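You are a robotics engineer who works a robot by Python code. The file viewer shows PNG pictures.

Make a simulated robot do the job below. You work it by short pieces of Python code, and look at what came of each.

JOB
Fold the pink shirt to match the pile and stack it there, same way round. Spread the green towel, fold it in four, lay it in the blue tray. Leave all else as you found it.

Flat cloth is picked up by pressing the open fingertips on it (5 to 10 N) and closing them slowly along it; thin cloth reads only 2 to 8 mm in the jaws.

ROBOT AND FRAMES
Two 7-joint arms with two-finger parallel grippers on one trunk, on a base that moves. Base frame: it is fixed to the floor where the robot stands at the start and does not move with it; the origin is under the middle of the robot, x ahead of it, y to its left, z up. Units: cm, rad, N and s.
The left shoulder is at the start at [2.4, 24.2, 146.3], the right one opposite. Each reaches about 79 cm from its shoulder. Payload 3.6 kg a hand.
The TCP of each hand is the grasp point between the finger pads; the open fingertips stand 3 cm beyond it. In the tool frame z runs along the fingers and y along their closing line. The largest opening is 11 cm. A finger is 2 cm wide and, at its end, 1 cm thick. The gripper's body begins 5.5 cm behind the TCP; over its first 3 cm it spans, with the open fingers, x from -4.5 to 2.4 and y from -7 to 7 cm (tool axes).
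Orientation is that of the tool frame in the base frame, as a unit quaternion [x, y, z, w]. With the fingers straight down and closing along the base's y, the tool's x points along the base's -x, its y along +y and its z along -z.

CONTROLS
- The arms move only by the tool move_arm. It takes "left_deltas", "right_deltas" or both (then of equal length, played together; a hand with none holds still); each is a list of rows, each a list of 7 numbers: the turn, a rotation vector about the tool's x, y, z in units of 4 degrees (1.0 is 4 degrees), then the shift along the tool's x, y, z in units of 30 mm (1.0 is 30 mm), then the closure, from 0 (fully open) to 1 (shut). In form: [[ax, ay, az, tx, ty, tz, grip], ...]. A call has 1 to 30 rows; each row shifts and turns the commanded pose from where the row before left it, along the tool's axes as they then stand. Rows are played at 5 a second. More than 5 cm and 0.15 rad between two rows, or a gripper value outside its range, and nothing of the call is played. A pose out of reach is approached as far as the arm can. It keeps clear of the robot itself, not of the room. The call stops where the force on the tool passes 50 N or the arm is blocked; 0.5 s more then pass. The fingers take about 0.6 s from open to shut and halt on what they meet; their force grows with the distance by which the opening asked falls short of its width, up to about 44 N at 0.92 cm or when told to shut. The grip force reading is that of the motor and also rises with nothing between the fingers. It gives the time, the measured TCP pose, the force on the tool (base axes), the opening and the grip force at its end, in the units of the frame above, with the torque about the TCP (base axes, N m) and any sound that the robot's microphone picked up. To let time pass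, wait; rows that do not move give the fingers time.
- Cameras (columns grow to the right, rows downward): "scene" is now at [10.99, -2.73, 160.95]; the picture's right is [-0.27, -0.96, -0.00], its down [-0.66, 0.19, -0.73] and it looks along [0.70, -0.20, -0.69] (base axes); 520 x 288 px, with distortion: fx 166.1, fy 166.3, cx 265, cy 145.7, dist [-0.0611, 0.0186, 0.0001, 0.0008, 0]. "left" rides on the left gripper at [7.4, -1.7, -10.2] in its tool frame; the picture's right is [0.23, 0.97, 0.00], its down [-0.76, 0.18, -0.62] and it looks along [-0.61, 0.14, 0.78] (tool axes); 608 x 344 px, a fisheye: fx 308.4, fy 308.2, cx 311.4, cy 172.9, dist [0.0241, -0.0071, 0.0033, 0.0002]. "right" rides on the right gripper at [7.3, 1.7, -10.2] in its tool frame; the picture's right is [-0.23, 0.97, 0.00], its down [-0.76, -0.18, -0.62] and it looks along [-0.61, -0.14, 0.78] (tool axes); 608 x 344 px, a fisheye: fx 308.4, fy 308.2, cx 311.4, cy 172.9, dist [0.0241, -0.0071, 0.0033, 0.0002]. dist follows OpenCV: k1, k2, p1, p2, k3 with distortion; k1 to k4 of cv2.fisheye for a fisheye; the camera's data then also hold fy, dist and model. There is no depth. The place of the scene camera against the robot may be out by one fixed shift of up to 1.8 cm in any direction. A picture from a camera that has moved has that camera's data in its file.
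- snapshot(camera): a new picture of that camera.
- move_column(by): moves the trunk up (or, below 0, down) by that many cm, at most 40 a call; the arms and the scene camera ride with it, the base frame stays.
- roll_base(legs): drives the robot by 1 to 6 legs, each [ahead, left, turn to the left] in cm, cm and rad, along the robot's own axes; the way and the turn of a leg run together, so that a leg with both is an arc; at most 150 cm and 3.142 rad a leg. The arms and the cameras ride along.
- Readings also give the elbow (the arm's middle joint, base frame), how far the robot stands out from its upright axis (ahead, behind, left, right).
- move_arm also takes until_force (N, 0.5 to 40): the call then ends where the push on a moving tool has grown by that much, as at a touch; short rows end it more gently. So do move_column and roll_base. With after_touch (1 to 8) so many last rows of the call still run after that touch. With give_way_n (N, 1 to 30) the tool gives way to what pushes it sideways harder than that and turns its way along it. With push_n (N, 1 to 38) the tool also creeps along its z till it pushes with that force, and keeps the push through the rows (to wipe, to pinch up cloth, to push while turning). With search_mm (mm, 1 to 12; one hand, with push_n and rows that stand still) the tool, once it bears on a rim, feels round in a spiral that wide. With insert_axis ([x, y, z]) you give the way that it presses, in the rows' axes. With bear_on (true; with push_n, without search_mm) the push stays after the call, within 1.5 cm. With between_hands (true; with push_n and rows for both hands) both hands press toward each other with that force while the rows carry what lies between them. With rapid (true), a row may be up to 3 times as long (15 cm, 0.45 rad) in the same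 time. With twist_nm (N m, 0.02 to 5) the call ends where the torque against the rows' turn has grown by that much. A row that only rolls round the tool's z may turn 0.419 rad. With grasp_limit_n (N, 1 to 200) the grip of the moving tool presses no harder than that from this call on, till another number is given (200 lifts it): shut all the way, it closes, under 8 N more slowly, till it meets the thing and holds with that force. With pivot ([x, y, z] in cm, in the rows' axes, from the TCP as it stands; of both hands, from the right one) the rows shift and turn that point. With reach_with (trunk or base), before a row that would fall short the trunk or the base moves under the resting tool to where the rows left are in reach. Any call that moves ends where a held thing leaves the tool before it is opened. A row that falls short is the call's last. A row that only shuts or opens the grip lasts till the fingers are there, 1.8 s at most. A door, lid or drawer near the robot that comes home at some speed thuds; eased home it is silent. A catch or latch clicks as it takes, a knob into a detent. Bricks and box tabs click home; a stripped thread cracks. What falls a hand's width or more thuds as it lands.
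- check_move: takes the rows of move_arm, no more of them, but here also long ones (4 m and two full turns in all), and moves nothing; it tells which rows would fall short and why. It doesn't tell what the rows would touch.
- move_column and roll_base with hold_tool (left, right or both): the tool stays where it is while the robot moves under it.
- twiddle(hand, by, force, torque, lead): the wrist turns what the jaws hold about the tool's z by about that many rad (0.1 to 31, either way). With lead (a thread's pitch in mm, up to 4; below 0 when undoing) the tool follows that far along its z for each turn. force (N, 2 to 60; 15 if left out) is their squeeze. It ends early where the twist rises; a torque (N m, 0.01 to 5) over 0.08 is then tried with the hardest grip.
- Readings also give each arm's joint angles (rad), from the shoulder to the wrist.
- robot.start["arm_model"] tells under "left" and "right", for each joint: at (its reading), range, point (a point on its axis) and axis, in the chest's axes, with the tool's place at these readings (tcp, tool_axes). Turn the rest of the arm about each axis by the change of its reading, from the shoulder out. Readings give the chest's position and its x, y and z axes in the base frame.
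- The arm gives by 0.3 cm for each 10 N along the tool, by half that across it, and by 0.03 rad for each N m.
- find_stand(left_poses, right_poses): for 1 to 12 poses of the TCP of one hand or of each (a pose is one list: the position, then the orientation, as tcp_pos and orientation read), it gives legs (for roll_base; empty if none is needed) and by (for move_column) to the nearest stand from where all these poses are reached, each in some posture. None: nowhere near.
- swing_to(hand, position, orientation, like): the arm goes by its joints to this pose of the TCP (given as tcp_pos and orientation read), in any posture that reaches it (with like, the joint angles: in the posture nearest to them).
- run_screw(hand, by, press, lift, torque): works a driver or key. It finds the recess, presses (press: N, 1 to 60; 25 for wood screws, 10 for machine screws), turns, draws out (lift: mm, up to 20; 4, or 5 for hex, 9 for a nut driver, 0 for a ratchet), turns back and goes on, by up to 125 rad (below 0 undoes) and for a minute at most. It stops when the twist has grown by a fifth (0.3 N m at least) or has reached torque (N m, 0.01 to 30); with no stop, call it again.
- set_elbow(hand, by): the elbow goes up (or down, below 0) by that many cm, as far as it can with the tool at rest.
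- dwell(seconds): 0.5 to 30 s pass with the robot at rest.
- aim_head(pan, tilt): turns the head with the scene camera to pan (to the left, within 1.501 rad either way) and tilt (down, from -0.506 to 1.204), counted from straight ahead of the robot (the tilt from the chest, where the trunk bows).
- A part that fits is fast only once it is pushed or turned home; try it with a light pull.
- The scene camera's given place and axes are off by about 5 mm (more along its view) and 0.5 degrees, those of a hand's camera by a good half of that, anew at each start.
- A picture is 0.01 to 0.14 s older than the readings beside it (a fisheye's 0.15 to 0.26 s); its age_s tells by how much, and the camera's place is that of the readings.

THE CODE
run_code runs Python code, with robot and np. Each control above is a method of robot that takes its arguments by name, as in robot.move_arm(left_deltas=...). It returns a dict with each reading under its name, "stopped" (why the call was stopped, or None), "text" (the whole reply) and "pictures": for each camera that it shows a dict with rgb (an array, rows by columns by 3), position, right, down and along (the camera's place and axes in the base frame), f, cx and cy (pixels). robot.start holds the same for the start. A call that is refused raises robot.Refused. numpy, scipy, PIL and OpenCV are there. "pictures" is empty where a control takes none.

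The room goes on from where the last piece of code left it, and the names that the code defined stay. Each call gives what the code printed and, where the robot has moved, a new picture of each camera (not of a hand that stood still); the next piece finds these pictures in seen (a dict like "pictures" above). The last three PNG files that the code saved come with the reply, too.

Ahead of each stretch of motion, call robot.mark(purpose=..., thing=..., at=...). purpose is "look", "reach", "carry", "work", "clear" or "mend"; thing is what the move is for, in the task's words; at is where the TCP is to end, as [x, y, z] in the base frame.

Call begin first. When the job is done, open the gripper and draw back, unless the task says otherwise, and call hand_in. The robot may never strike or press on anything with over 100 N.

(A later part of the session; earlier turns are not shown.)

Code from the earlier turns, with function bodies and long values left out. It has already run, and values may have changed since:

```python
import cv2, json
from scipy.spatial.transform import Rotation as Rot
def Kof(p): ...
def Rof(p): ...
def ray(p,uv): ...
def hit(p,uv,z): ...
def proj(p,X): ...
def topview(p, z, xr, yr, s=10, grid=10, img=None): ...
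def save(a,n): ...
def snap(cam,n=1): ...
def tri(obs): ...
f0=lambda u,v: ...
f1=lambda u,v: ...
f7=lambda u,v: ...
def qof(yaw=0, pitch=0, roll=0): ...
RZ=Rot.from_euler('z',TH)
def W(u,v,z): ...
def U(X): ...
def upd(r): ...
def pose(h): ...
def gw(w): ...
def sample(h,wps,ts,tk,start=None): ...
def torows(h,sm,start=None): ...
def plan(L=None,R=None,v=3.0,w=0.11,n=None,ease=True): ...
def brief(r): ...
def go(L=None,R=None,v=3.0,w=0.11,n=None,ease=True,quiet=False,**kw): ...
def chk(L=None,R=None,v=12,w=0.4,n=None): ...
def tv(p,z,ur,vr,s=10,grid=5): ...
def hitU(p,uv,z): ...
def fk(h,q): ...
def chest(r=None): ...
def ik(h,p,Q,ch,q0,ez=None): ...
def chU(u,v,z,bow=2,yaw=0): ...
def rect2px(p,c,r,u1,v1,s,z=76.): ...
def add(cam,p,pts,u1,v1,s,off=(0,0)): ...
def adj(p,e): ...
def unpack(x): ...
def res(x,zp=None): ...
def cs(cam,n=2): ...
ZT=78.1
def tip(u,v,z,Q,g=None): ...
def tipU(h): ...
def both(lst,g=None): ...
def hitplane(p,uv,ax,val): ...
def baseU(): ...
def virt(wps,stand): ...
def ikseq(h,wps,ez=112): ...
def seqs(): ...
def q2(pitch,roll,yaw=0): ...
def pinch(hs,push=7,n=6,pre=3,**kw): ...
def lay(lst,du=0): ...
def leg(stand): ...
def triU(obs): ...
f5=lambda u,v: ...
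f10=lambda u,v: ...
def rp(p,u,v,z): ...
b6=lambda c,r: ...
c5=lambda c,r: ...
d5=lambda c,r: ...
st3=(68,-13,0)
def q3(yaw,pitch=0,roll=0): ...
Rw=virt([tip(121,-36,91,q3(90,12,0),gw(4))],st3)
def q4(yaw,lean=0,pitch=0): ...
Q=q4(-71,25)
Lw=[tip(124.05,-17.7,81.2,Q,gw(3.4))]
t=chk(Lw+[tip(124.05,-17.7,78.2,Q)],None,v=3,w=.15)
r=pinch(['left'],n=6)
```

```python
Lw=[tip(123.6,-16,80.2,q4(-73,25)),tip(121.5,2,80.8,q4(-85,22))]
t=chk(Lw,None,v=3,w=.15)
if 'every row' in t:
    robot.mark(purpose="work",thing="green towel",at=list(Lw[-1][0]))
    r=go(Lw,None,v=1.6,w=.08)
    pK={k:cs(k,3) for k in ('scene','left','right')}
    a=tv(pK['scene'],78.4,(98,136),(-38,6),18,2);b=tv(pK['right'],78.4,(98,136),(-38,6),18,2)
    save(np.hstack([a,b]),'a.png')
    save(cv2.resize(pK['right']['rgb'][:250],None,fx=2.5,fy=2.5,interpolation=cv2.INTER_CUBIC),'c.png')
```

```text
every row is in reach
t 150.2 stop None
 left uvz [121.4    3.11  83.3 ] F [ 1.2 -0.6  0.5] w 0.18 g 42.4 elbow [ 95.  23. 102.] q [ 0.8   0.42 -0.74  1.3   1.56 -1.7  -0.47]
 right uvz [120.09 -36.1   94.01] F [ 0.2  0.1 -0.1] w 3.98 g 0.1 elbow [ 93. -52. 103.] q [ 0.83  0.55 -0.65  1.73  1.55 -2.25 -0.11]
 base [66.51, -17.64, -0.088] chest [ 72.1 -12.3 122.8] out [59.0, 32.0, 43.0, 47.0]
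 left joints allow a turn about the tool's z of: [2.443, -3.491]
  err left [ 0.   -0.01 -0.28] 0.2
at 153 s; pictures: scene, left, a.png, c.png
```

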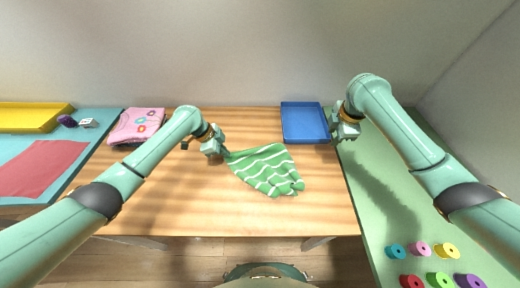

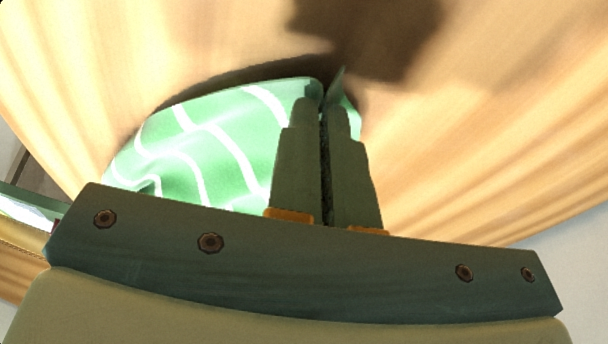

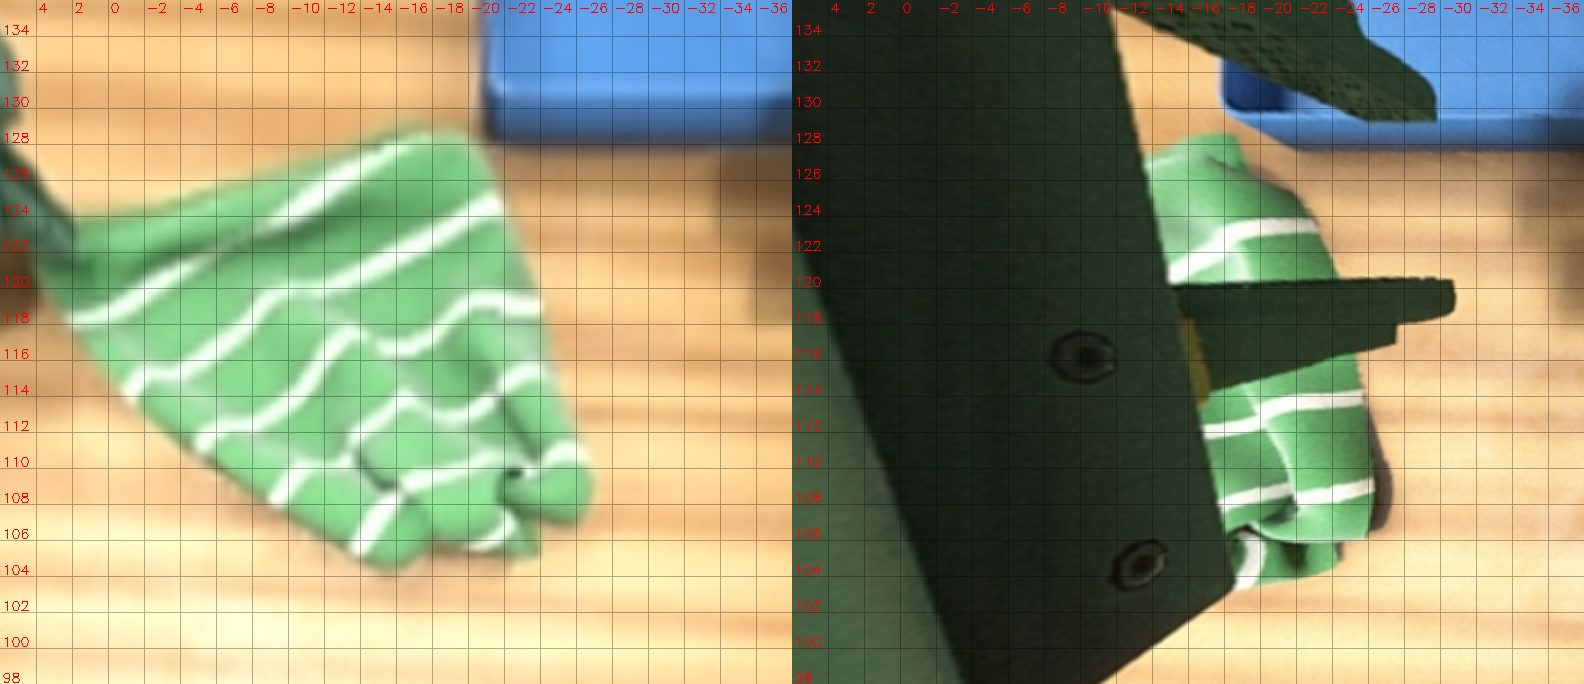

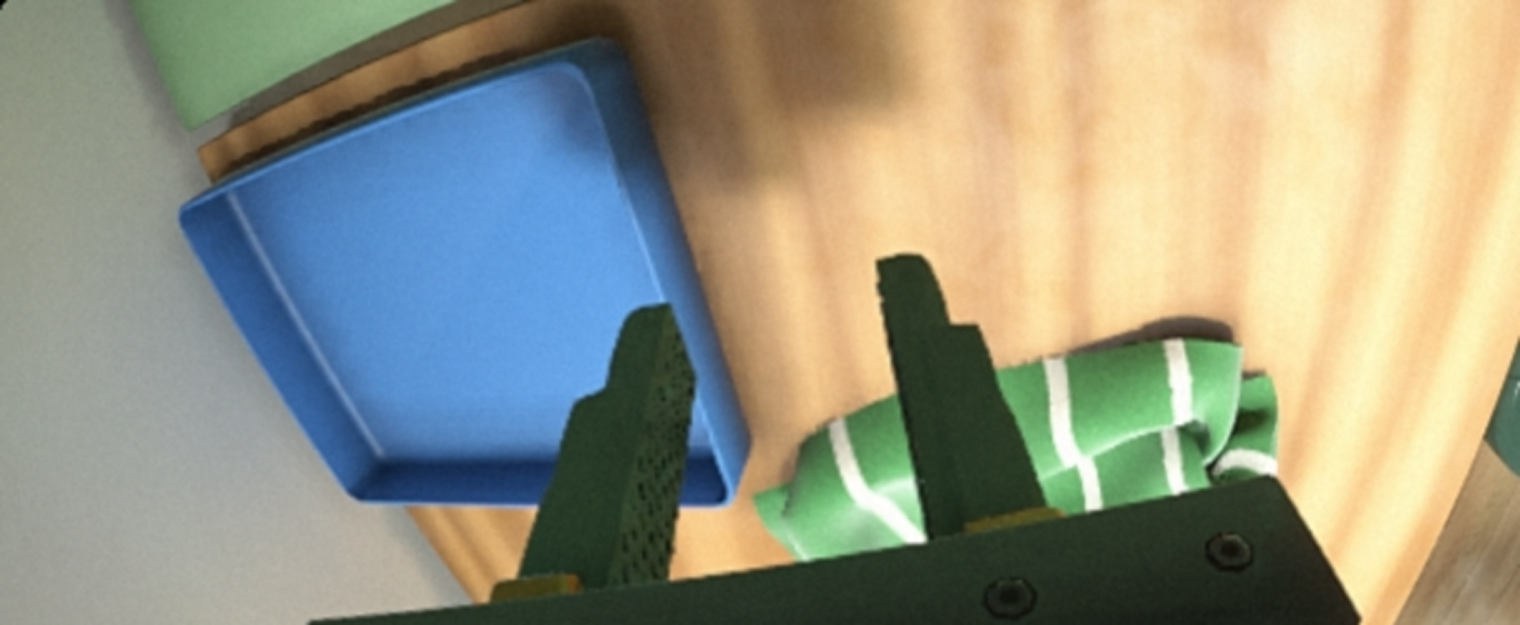

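```python
Lw=[tip(122.5,8.5,80.5,q4(-85,22))];Rw=[tip(127,-17,87,q4(100,5,0),gw(4.5))]
t=chk(Lw,Rw,v=3,w=.15)
if 'every row' in t:
    robot.mark(purpose="reach",thing="green towel",at=list(Rw[-1][0]))
    r=go(Lw,Rw,v=2.4,w=.08)
    pK={k:cs(k,3) for k in ('scene','left','right')}
    a=tv(pK['scene'],78.4,(104,136),(-26,10),22,2);b=tv(pK['right'],78.4,(104,136),(-26,10),22,2)
    save(np.hstack([a,b]),'a.png')
    save(cv2.resize(pK['right']['rgb'][:250],None,fx=2.5,fy=2.5,interpolation=cv2.INTER_CUBIC),'c.png')
```

```text
every row is in reach
t 159.6 stop None
 left uvz [122.36   9.64  83.32] F [ 0.7 -0.5  0.1] w 0.18 g 42.4 elbow [ 94.  25. 102.] q [ 0.81  0.51 -0.68  1.23  1.63 -1.71 -0.61]
 right uvz [126.99 -17.23  90.  ] F [ 0.  -0.2  0. ] w 4.27 g 0.0 elbow [102. -33. 109.] q [ 1.17 -0.06 -0.8   0.75  1.38 -1.98 -0.54]
 base [66.51, -17.64, -0.088] chest [ 72.1 -12.3 122.8] out [65.0, 32.0, 46.0, 30.0]
 left joints allow a turn about the tool's z of: [2.269, -3.665] | right joints allow a turn about the tool's z of: [3.665, -2.443]
  err left [-0.04  0.03  0.04] 0.2
  err right [-0.06  0.03  0.01] 0.3
at 163 s; pictures: scene, right, left, a.png, c.png
```

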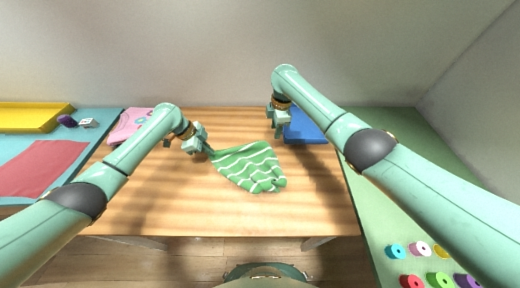

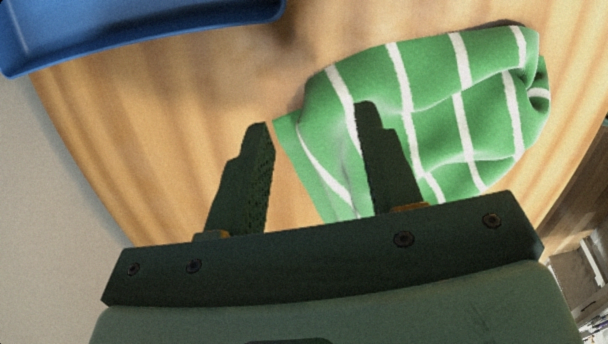

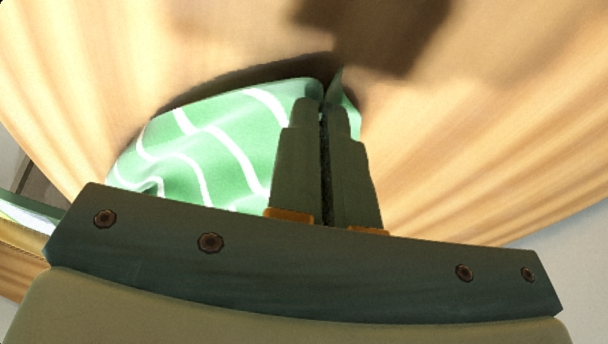

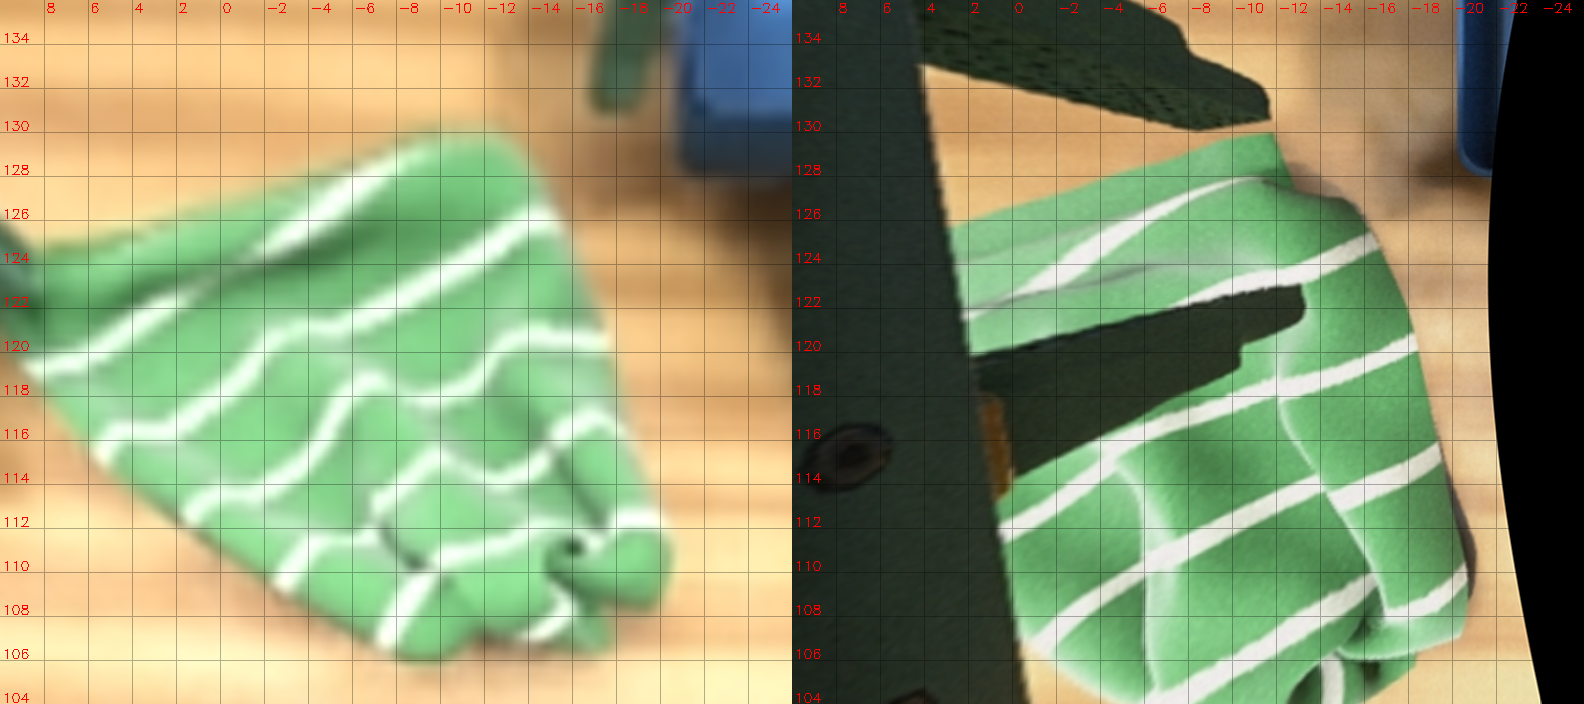

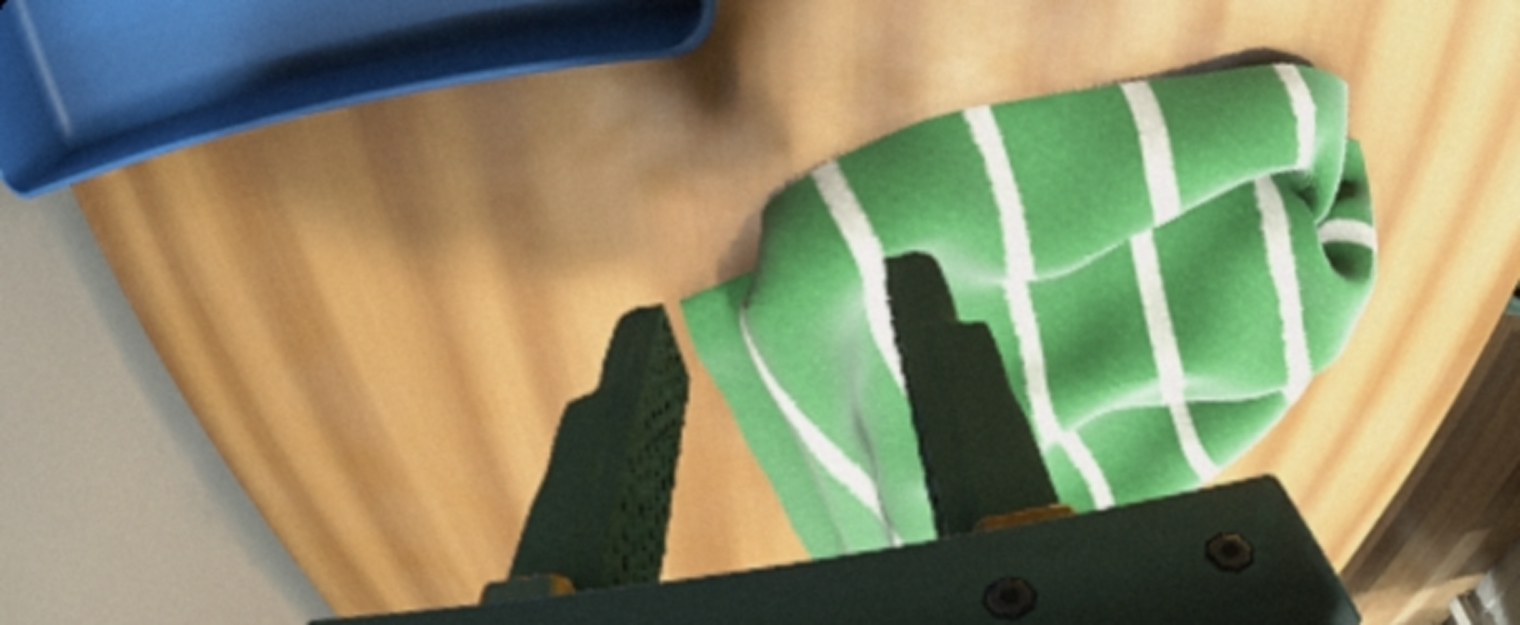

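```python
st4=(76,-2,0)
robot.mark(purpose="reach",thing="green towel",at=list(pose('right')[0]))
r=upd(robot.roll_base(legs=[leg(st4)],hold_tool='both'));brief(r);print(baseU())
pK={k:cs(k,3) for k in ('scene','left','right')}
a=tv(pK['scene'],78.3,(116,136),(-22,2),32,1);b=tv(pK['right'],78.3,(116,136),(-22,2),32,1)
save(np.hstack([a,b]),'a.png')
```

```text
t 166.5 stop None
 left uvz [122.32   9.78  83.29] F [ 0.9 -0.4  0.6] w 0.18 g 42.5 elbow [99. 35. 99.] q [ 0.67  0.5  -0.81  1.65  1.5  -1.69 -0.22]
 right uvz [127.05 -17.07  90.04] F [0.1 0.1 0. ] w 4.27 g 0.0 elbow [104. -35. 102.] q [ 0.87  0.35 -0.74  1.52  1.68 -2.31 -0.18]
 base [75.69, -8.43, -0.082] chest [ 80.4  -2.  122.8] out [57.0, 30.0, 45.0, 41.0]
(np.float64(76.12615836430825), np.float64(-2.202047386470613), np.float64(0.0))
at 170 s; pictures: scene, a.png
```

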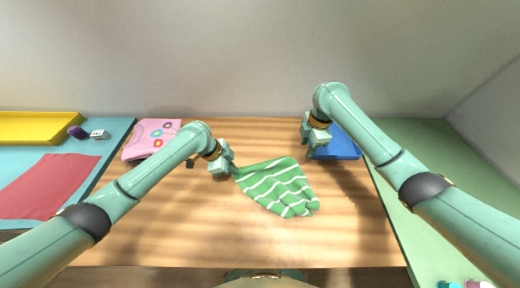

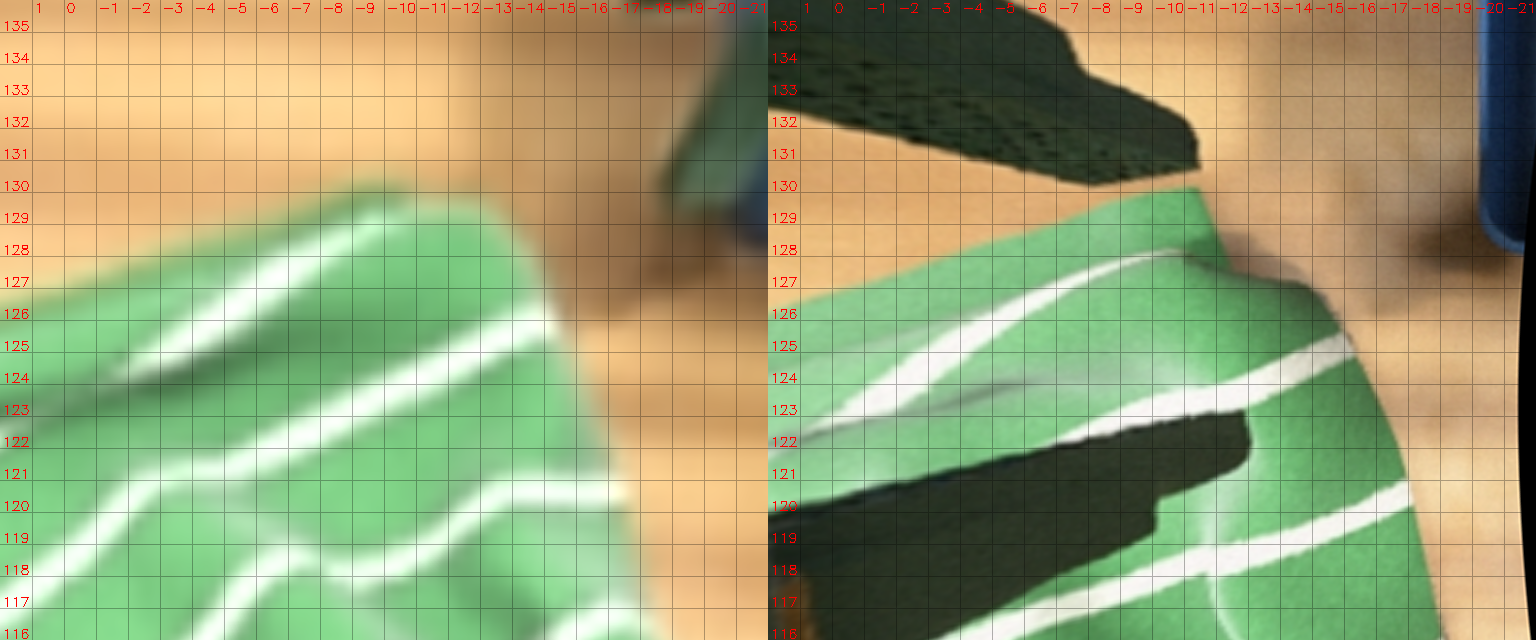

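```python
Q=q4(107,20)
Rw=[tip(126.8,-9.1,82,Q,gw(3.7))]
t=chk(None,Rw+[tip(126.8,-9.1,78.2,Q)],v=3,w=.15)
if 'every row' in t:
    robot.mark(purpose="reach",thing="green towel",at=list(tip(126.8,-9.1,78.5,Q)[0]))
    r=go(None,Rw,v=2.2,w=.08,quiet=True)
    r=go(None,[tip(126.8,-9.1,77.6,Q)],v=0.5,ease=False,until_force=3,quiet=True);print(r['stopped'],tipU('right'))
    p=cs('right',1);save(cv2.resize(p['rgb'][:250],None,fx=2.5,fy=2.5,interpolation=cv2.INTER_CUBIC),'c.png')
```

```text
every row is in reach
stopped in row 9 (right hand): the force on the tool changed by as much as was asked; the commanded pose now lies on the row's line, as far along as the tool got [126.76043976  -9.01099821  78.40920748]
at 178 s; pictures: scene, right, c.png
```

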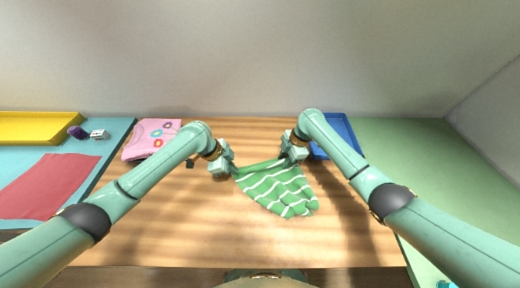

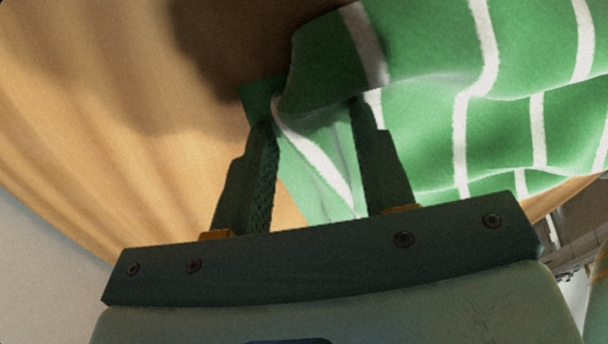

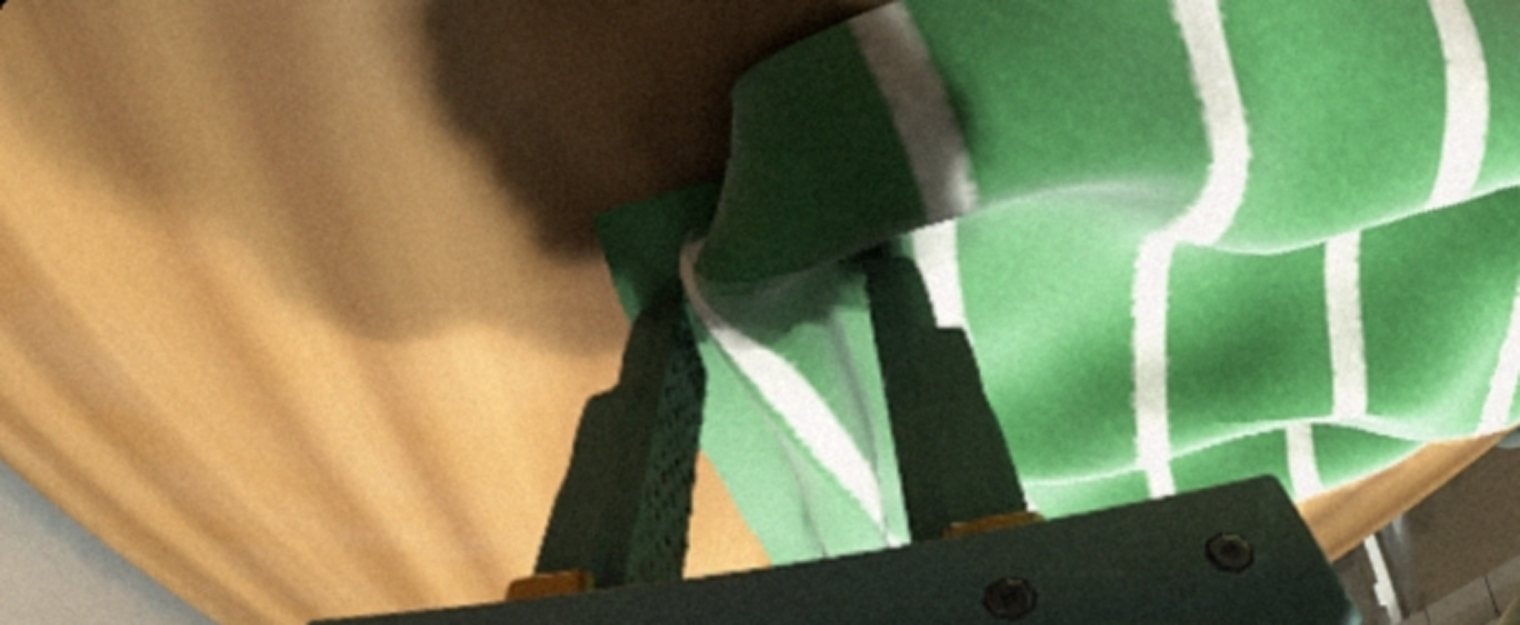

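```python
robot.mark(purpose="work",thing="green towel",at=list(pose('right')[0]))
r=pinch(['right'],n=6)
def tw(lst,d=9.1,vc=1.5,lean=20): return [tip(u,vc+d,z,q4(-90,lean,pi)) for u,z,pi in lst],[tip(u,vc-d,z,q4(90,lean,pi)) for u,z,pi in lst]
Lw,Rw=tw([(128,96,18),(137,114,45)])
Lw=[tip(123,9,84,q4(-85,22,3))]+Lw;Rw=[tip(126.5,-8.7,83.5,q4(102,20,3))]+Rw
t=chk(Lw,Rw,v=3,w=.15)
if 'every row' in t and r['right_width']>0.08:
    robot.mark(purpose="work",thing="green towel",at=list(Rw[-1][0]))
    r=go(Lw,Rw,v=2.4,w=.08)
    pL={k:cs(k,3) for k in ('scene','left','right')}
    save(cv2.resize(pL['scene']['rgb'][20:220,160:370],None,fx=5,fy=5,interpolation=cv2.INTER_CUBIC),'a.png')
```

```text
t 180.9 stop None
 left uvz [122.3    9.77  83.33] F [ 1.2 -1.1  0.4] w 0.18 g 42.4 elbow [99. 35. 99.] q [ 0.67  0.5  -0.81  1.65  1.5  -1.69 -0.23]
 right uvz [127.1   -9.88  81.15] F [ 0.1 -0.7  8.1] w 0.38 g 44.2 elbow [103. -29. 100.] q [ 0.78  0.16 -0.67  1.17  1.44 -1.89 -0.74]
 base [75.69, -8.43, -0.082] chest [ 80.3  -2.1 122.8] out [59.0, 30.0, 45.0, 35.0]
 right joints allow a turn about the tool's z of: [3.84, -2.269]
every row is in reach
t 185.6 stop None
 left uvz [135.03  11.67 116.  ] F [ 1.4 -1.5 -0.1] w 0.18 g 42.4 elbow [108.  36. 111.] q [ 1.17  0.52 -0.65  1.86  1.41 -1.82 -0.28]
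 right uvz [134.99  -8.62 115.67] F [ 0.2  0.8 -0.3] w 0.34 g 43.7 elbow [110. -31. 108.] q [ 1.12  0.22 -0.59  1.8   1.25 -2.   -0.22]
 base [75.69, -8.43, -0.082] chest [ 80.4  -2.1 122.8] out [62.0, 30.0, 46.0, 36.0]
 left joints allow a turn about the tool's z of: [2.793, -3.316] | right joints allow a turn about the tool's z of: [3.665, -2.967]
  err left [0.02 0.04 0.01] 0.4
  err right [-0.02  0.   -0.32] 0.1
at 186 s; pictures: scene, right, left, a.png
```

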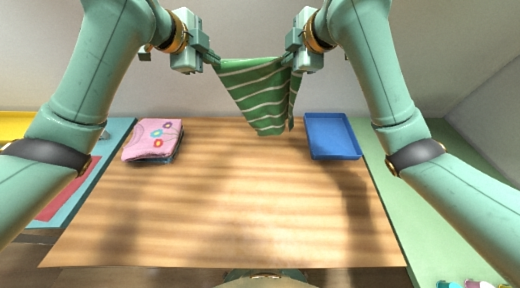

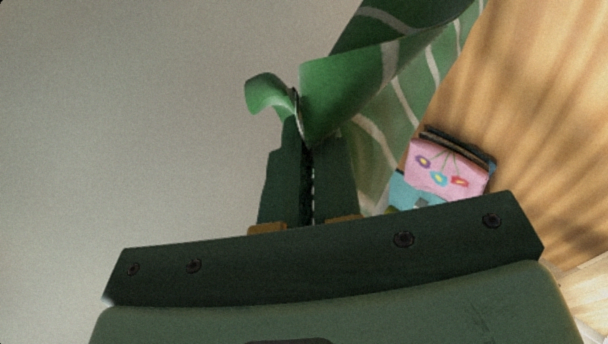

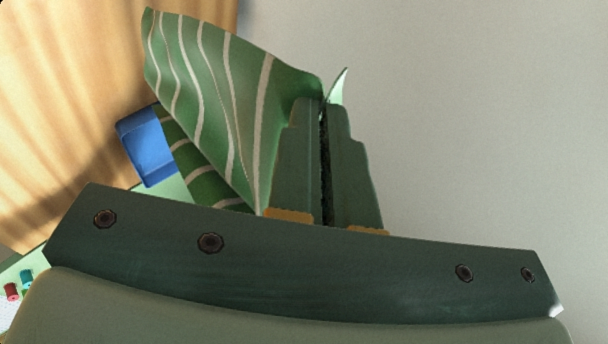

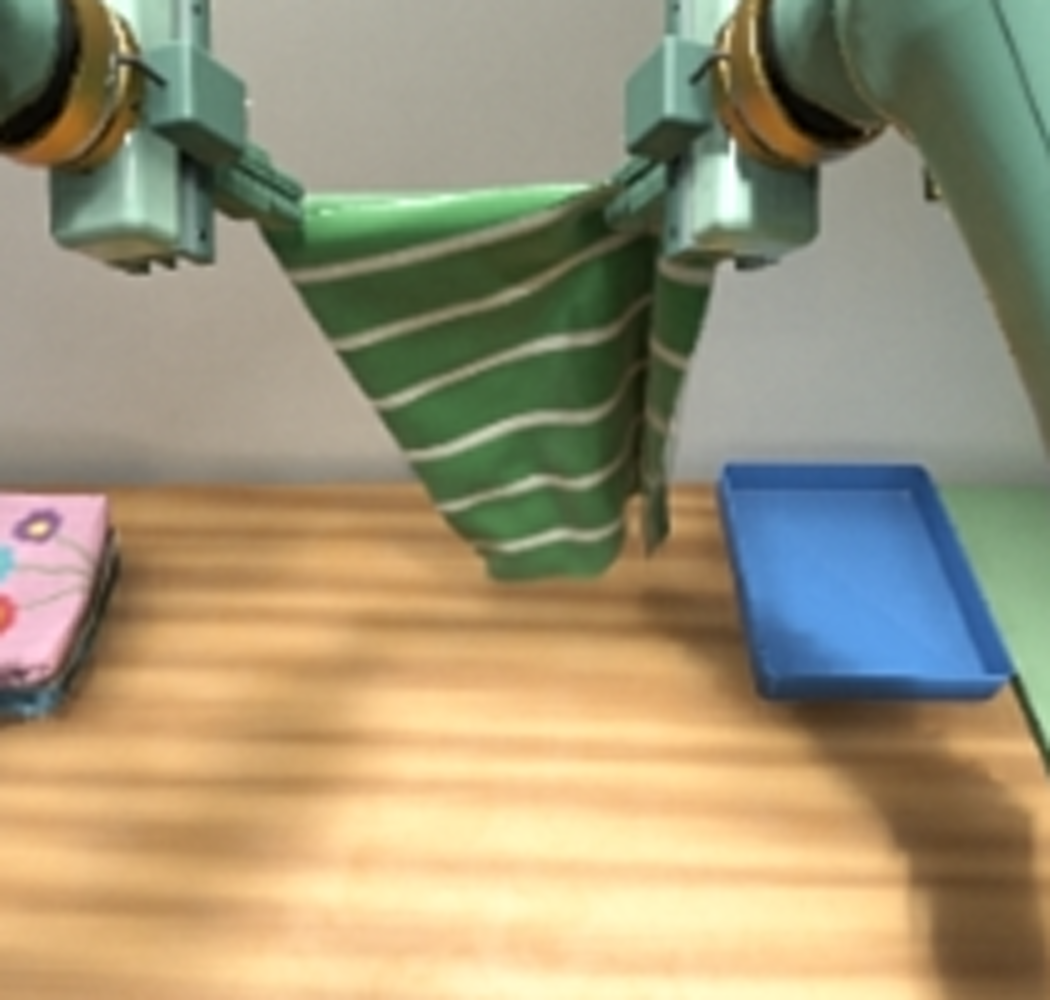

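```python
def frontview(p,u,vr,zr,s=20):
    vs=np.arange(vr[1],vr[0],-1/s);zs=np.arange(zr[1],zr[0],-1/s);V,Z=np.meshgrid(vs,zs)
    uv=proj(p,RZ.apply(np.c_[np.full(V.size,u),V.ravel(),Z.ravel()])).astype(np.float32)
    o=np.ascontiguousarray(cv2.remap(p['rgb'],uv[:,0].reshape(V.shape),uv[:,1].reshape(V.shape),cv2.INTER_CUBIC))
    for z in np.arange(np.ceil(zr[0]/5)*5,zr[1],5): cv2.putText(o,'-%g'%z,(0,int((zr[1]-z)*s)+4),0,.5,(255,0,0),1)
    for v in np.arange(np.ceil(vr[0]/5)*5,vr[1],5): cv2.putText(o,'|%g'%v,(int((vr[1]-v)*s)-2,14),0,.5,(255,0,0),1)
    return o
br=lambda a,k:np.clip(a*float(k),0,255).astype(np.uint8)
save(br(frontview(pL['scene'],137,(-20,20),(76,120),22),1.5),'a.png')
save(cv2.resize(br(pL['right']['rgb'][0:230,220:510],1.7),None,fx=4.5,fy=4.5,interpolation=cv2.INTER_CUBIC),'b.png')
save(cv2.resize(br(pL['left']['rgb'][0:230,100:390],1.5),None,fx=4.5,fy=4.5,interpolation=cv2.INTER_CUBIC),'c.png')
```

```text
at 186 s; pictures: a.png, b.png, c.png
```

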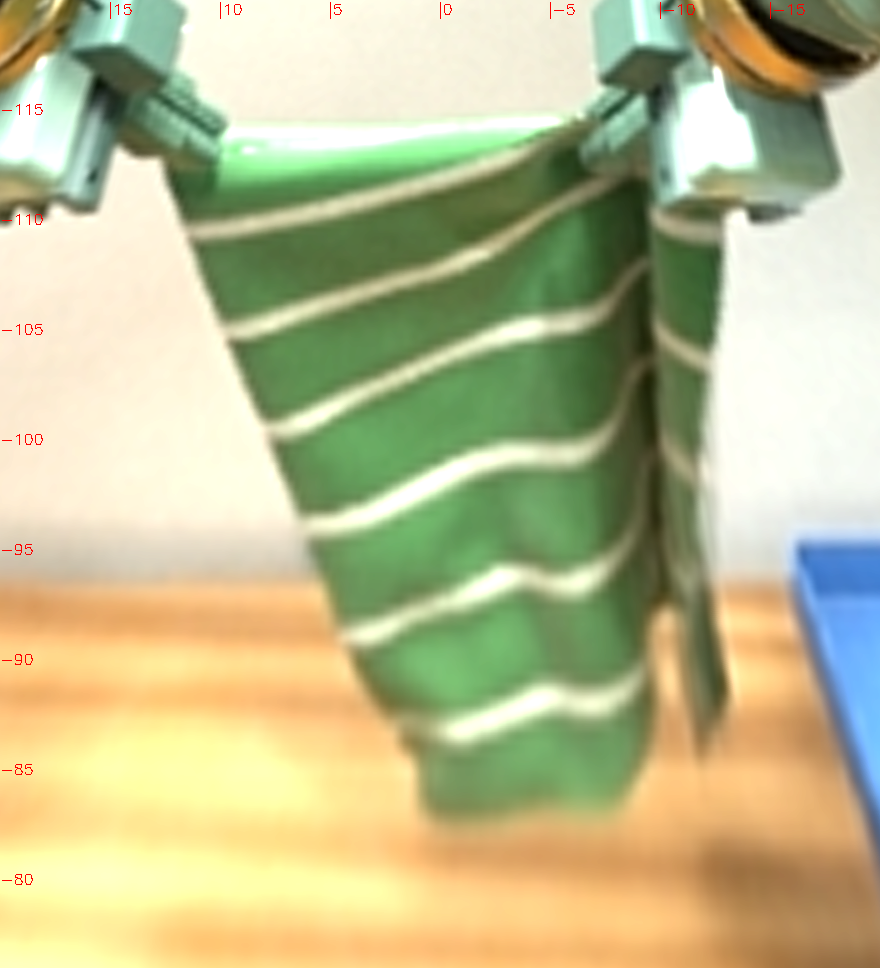

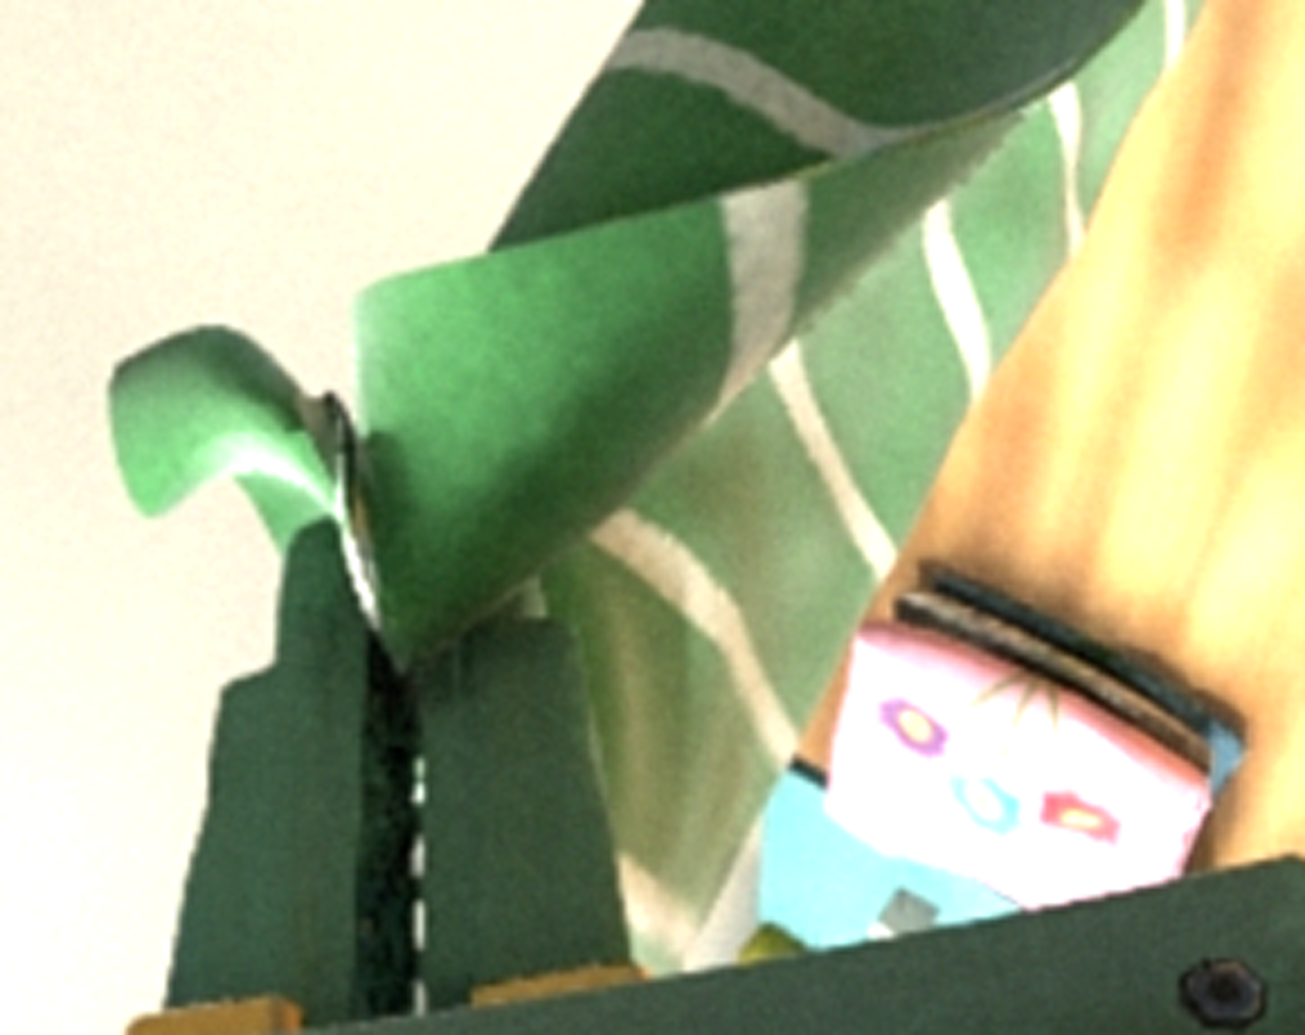

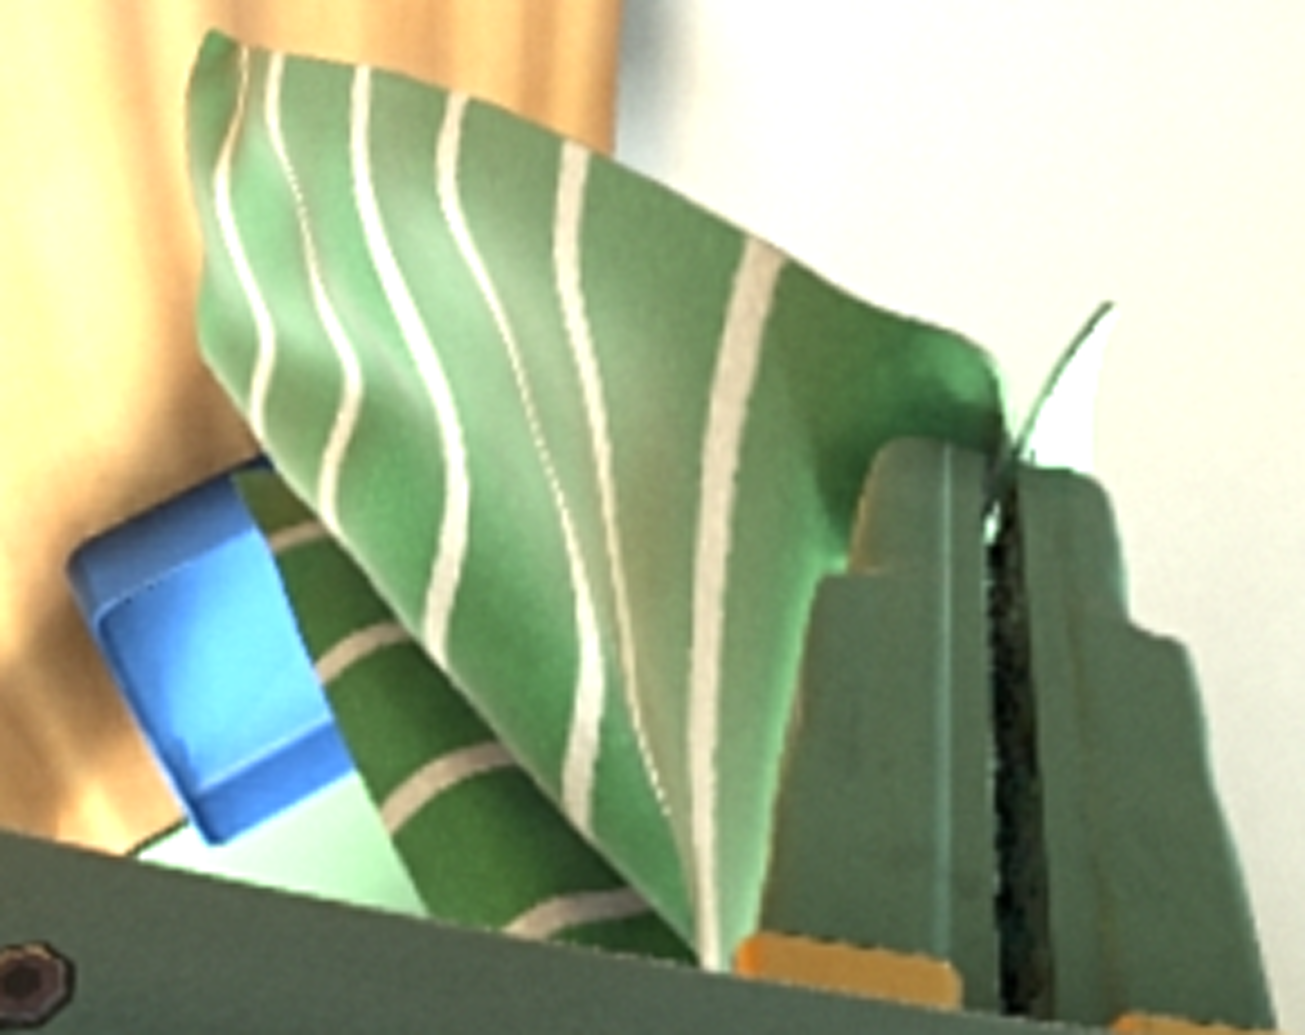

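```python
Lw=[tip(141,12.0,115.2,q4(-90,8,45))];Rw=[tip(141,-5.8,110.4,q4(90,30,45))]
t=chk(Lw,Rw,v=3,w=.15)
if 'every row' in t:
    robot.mark(purpose="work",thing="green towel",at=list(Rw[-1][0]))
    r=go(Lw,Rw,v=1.5,w=.08)
    pL={k:cs(k,3) for k in ('scene','left','right')}
    save(br(frontview(pL['scene'],141,(-20,20),(76,120),22),1.5),'a.png')
```

```text
every row is in reach
t 187.8 stop None
 left uvz [138.89  12.4  117.32] F [ 1.  -1.3 -0.5] w 0.18 g 42.5 elbow [110.  33. 114.] q [ 1.31  0.43 -0.76  1.67  1.34 -1.96 -0.19]
 right uvz [139.13  -7.31 112.18] F [0.2 0.9 0. ] w 0.34 g 43.6 elbow [109. -31. 107.] q [ 1.06  0.19 -0.53  1.59  1.19 -1.65 -0.57]
 base [75.69, -8.43, -0.082] chest [ 80.4  -2.1 122.8] out [66.0, 30.0, 43.0, 35.0]
 left joints allow a turn about the tool's z of: [2.793, -3.84] | right joints allow a turn about the tool's z of: [4.014, -2.443]
  err left [-0.01 -0.02  0.02] 0.4
  err right [-0.04 -0.01 -0.06] 0.5
at 190 s; pictures: scene, right, left, a.png
```

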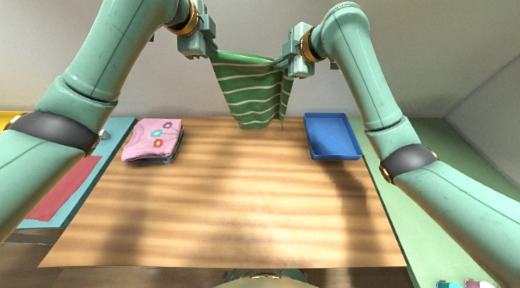

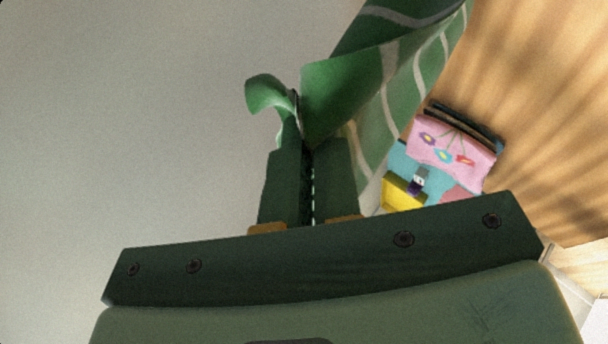

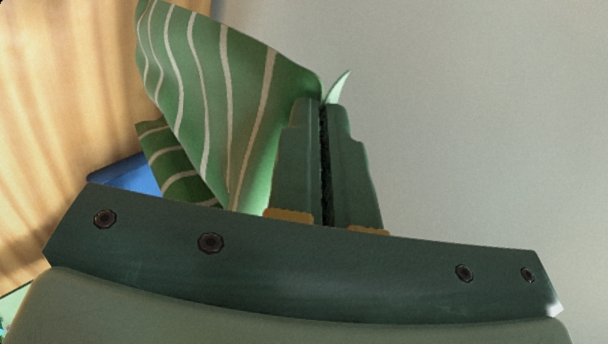

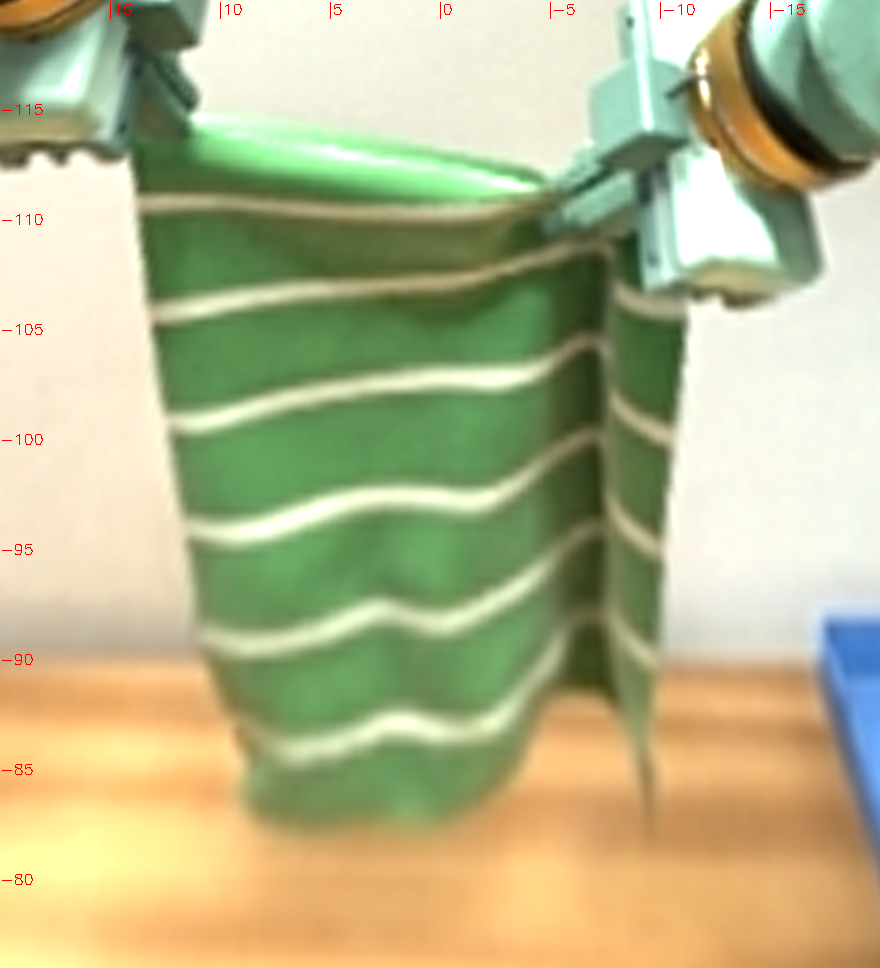

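```python
Lw=[tip(145,12.0,113,q4(-90,8,45)),tip(140,12,108.8,q4(-90,8,45)),tip(126,12,96.5,q4(-90,10,38)),tip(114,12,85.5,q4(-90,14,30)),tip(107.5,12,80.2,q4(-90,18,25))]
Rw=[tip(145,-5.8,108.2,q4(90,30,45)),tip(140,-5.8,104,q4(90,30,45)),tip(126,-5.8,91.7,q4(90,28,38)),tip(115.5,-5.8,82,q4(90,24,30)),tip(112,-5.8,80.2,q4(90,22,25))]
t=chk(Lw,Rw,v=2.5,w=.15)
if 'every row' in t:
    robot.mark(purpose="work",thing="green towel",at=list(Rw[-1][0]))
    r=go(Lw,Rw,v=2.0,w=.08)
    pL={k:cs(k,3) for k in ('scene','left','right')}
    save(tv(pL['scene'],78.4,(100,150),(-26,24),20,2),'a.png')
```

```text
every row is in reach
t 195.6 stop None
 left uvz [106.34  12.86  82.66] F [ 1.6 -1.9  0.3] w 0.18 g 42.7 elbow [ 86.  45. 101.] q [ 0.22  0.89 -1.    2.34  0.61 -1.33 -0.03]
 right uvz [110.8   -7.07  82.81] F [-0.   1.6 -0.2] w 0.34 g 44.1 elbow [ 84. -35.  93.] q [ 0.11  0.36 -0.74  2.14  0.68 -1.55 -0.36]
 base [75.69, -8.43, -0.082] chest [ 80.3  -2.1 122.8] out [38.0, 30.0, 54.0, 40.0]
 left joints allow a turn about the tool's z of: [4.014, -3.316] | right joints allow a turn about the tool's z of: [1.222, -4.363]
  err left [ 0.05 -0.06 -0.13] 0.3
  err right [-0.02 -0.14  0.09] 0.9
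at 196 s; pictures: scene, right, left, a.png
```

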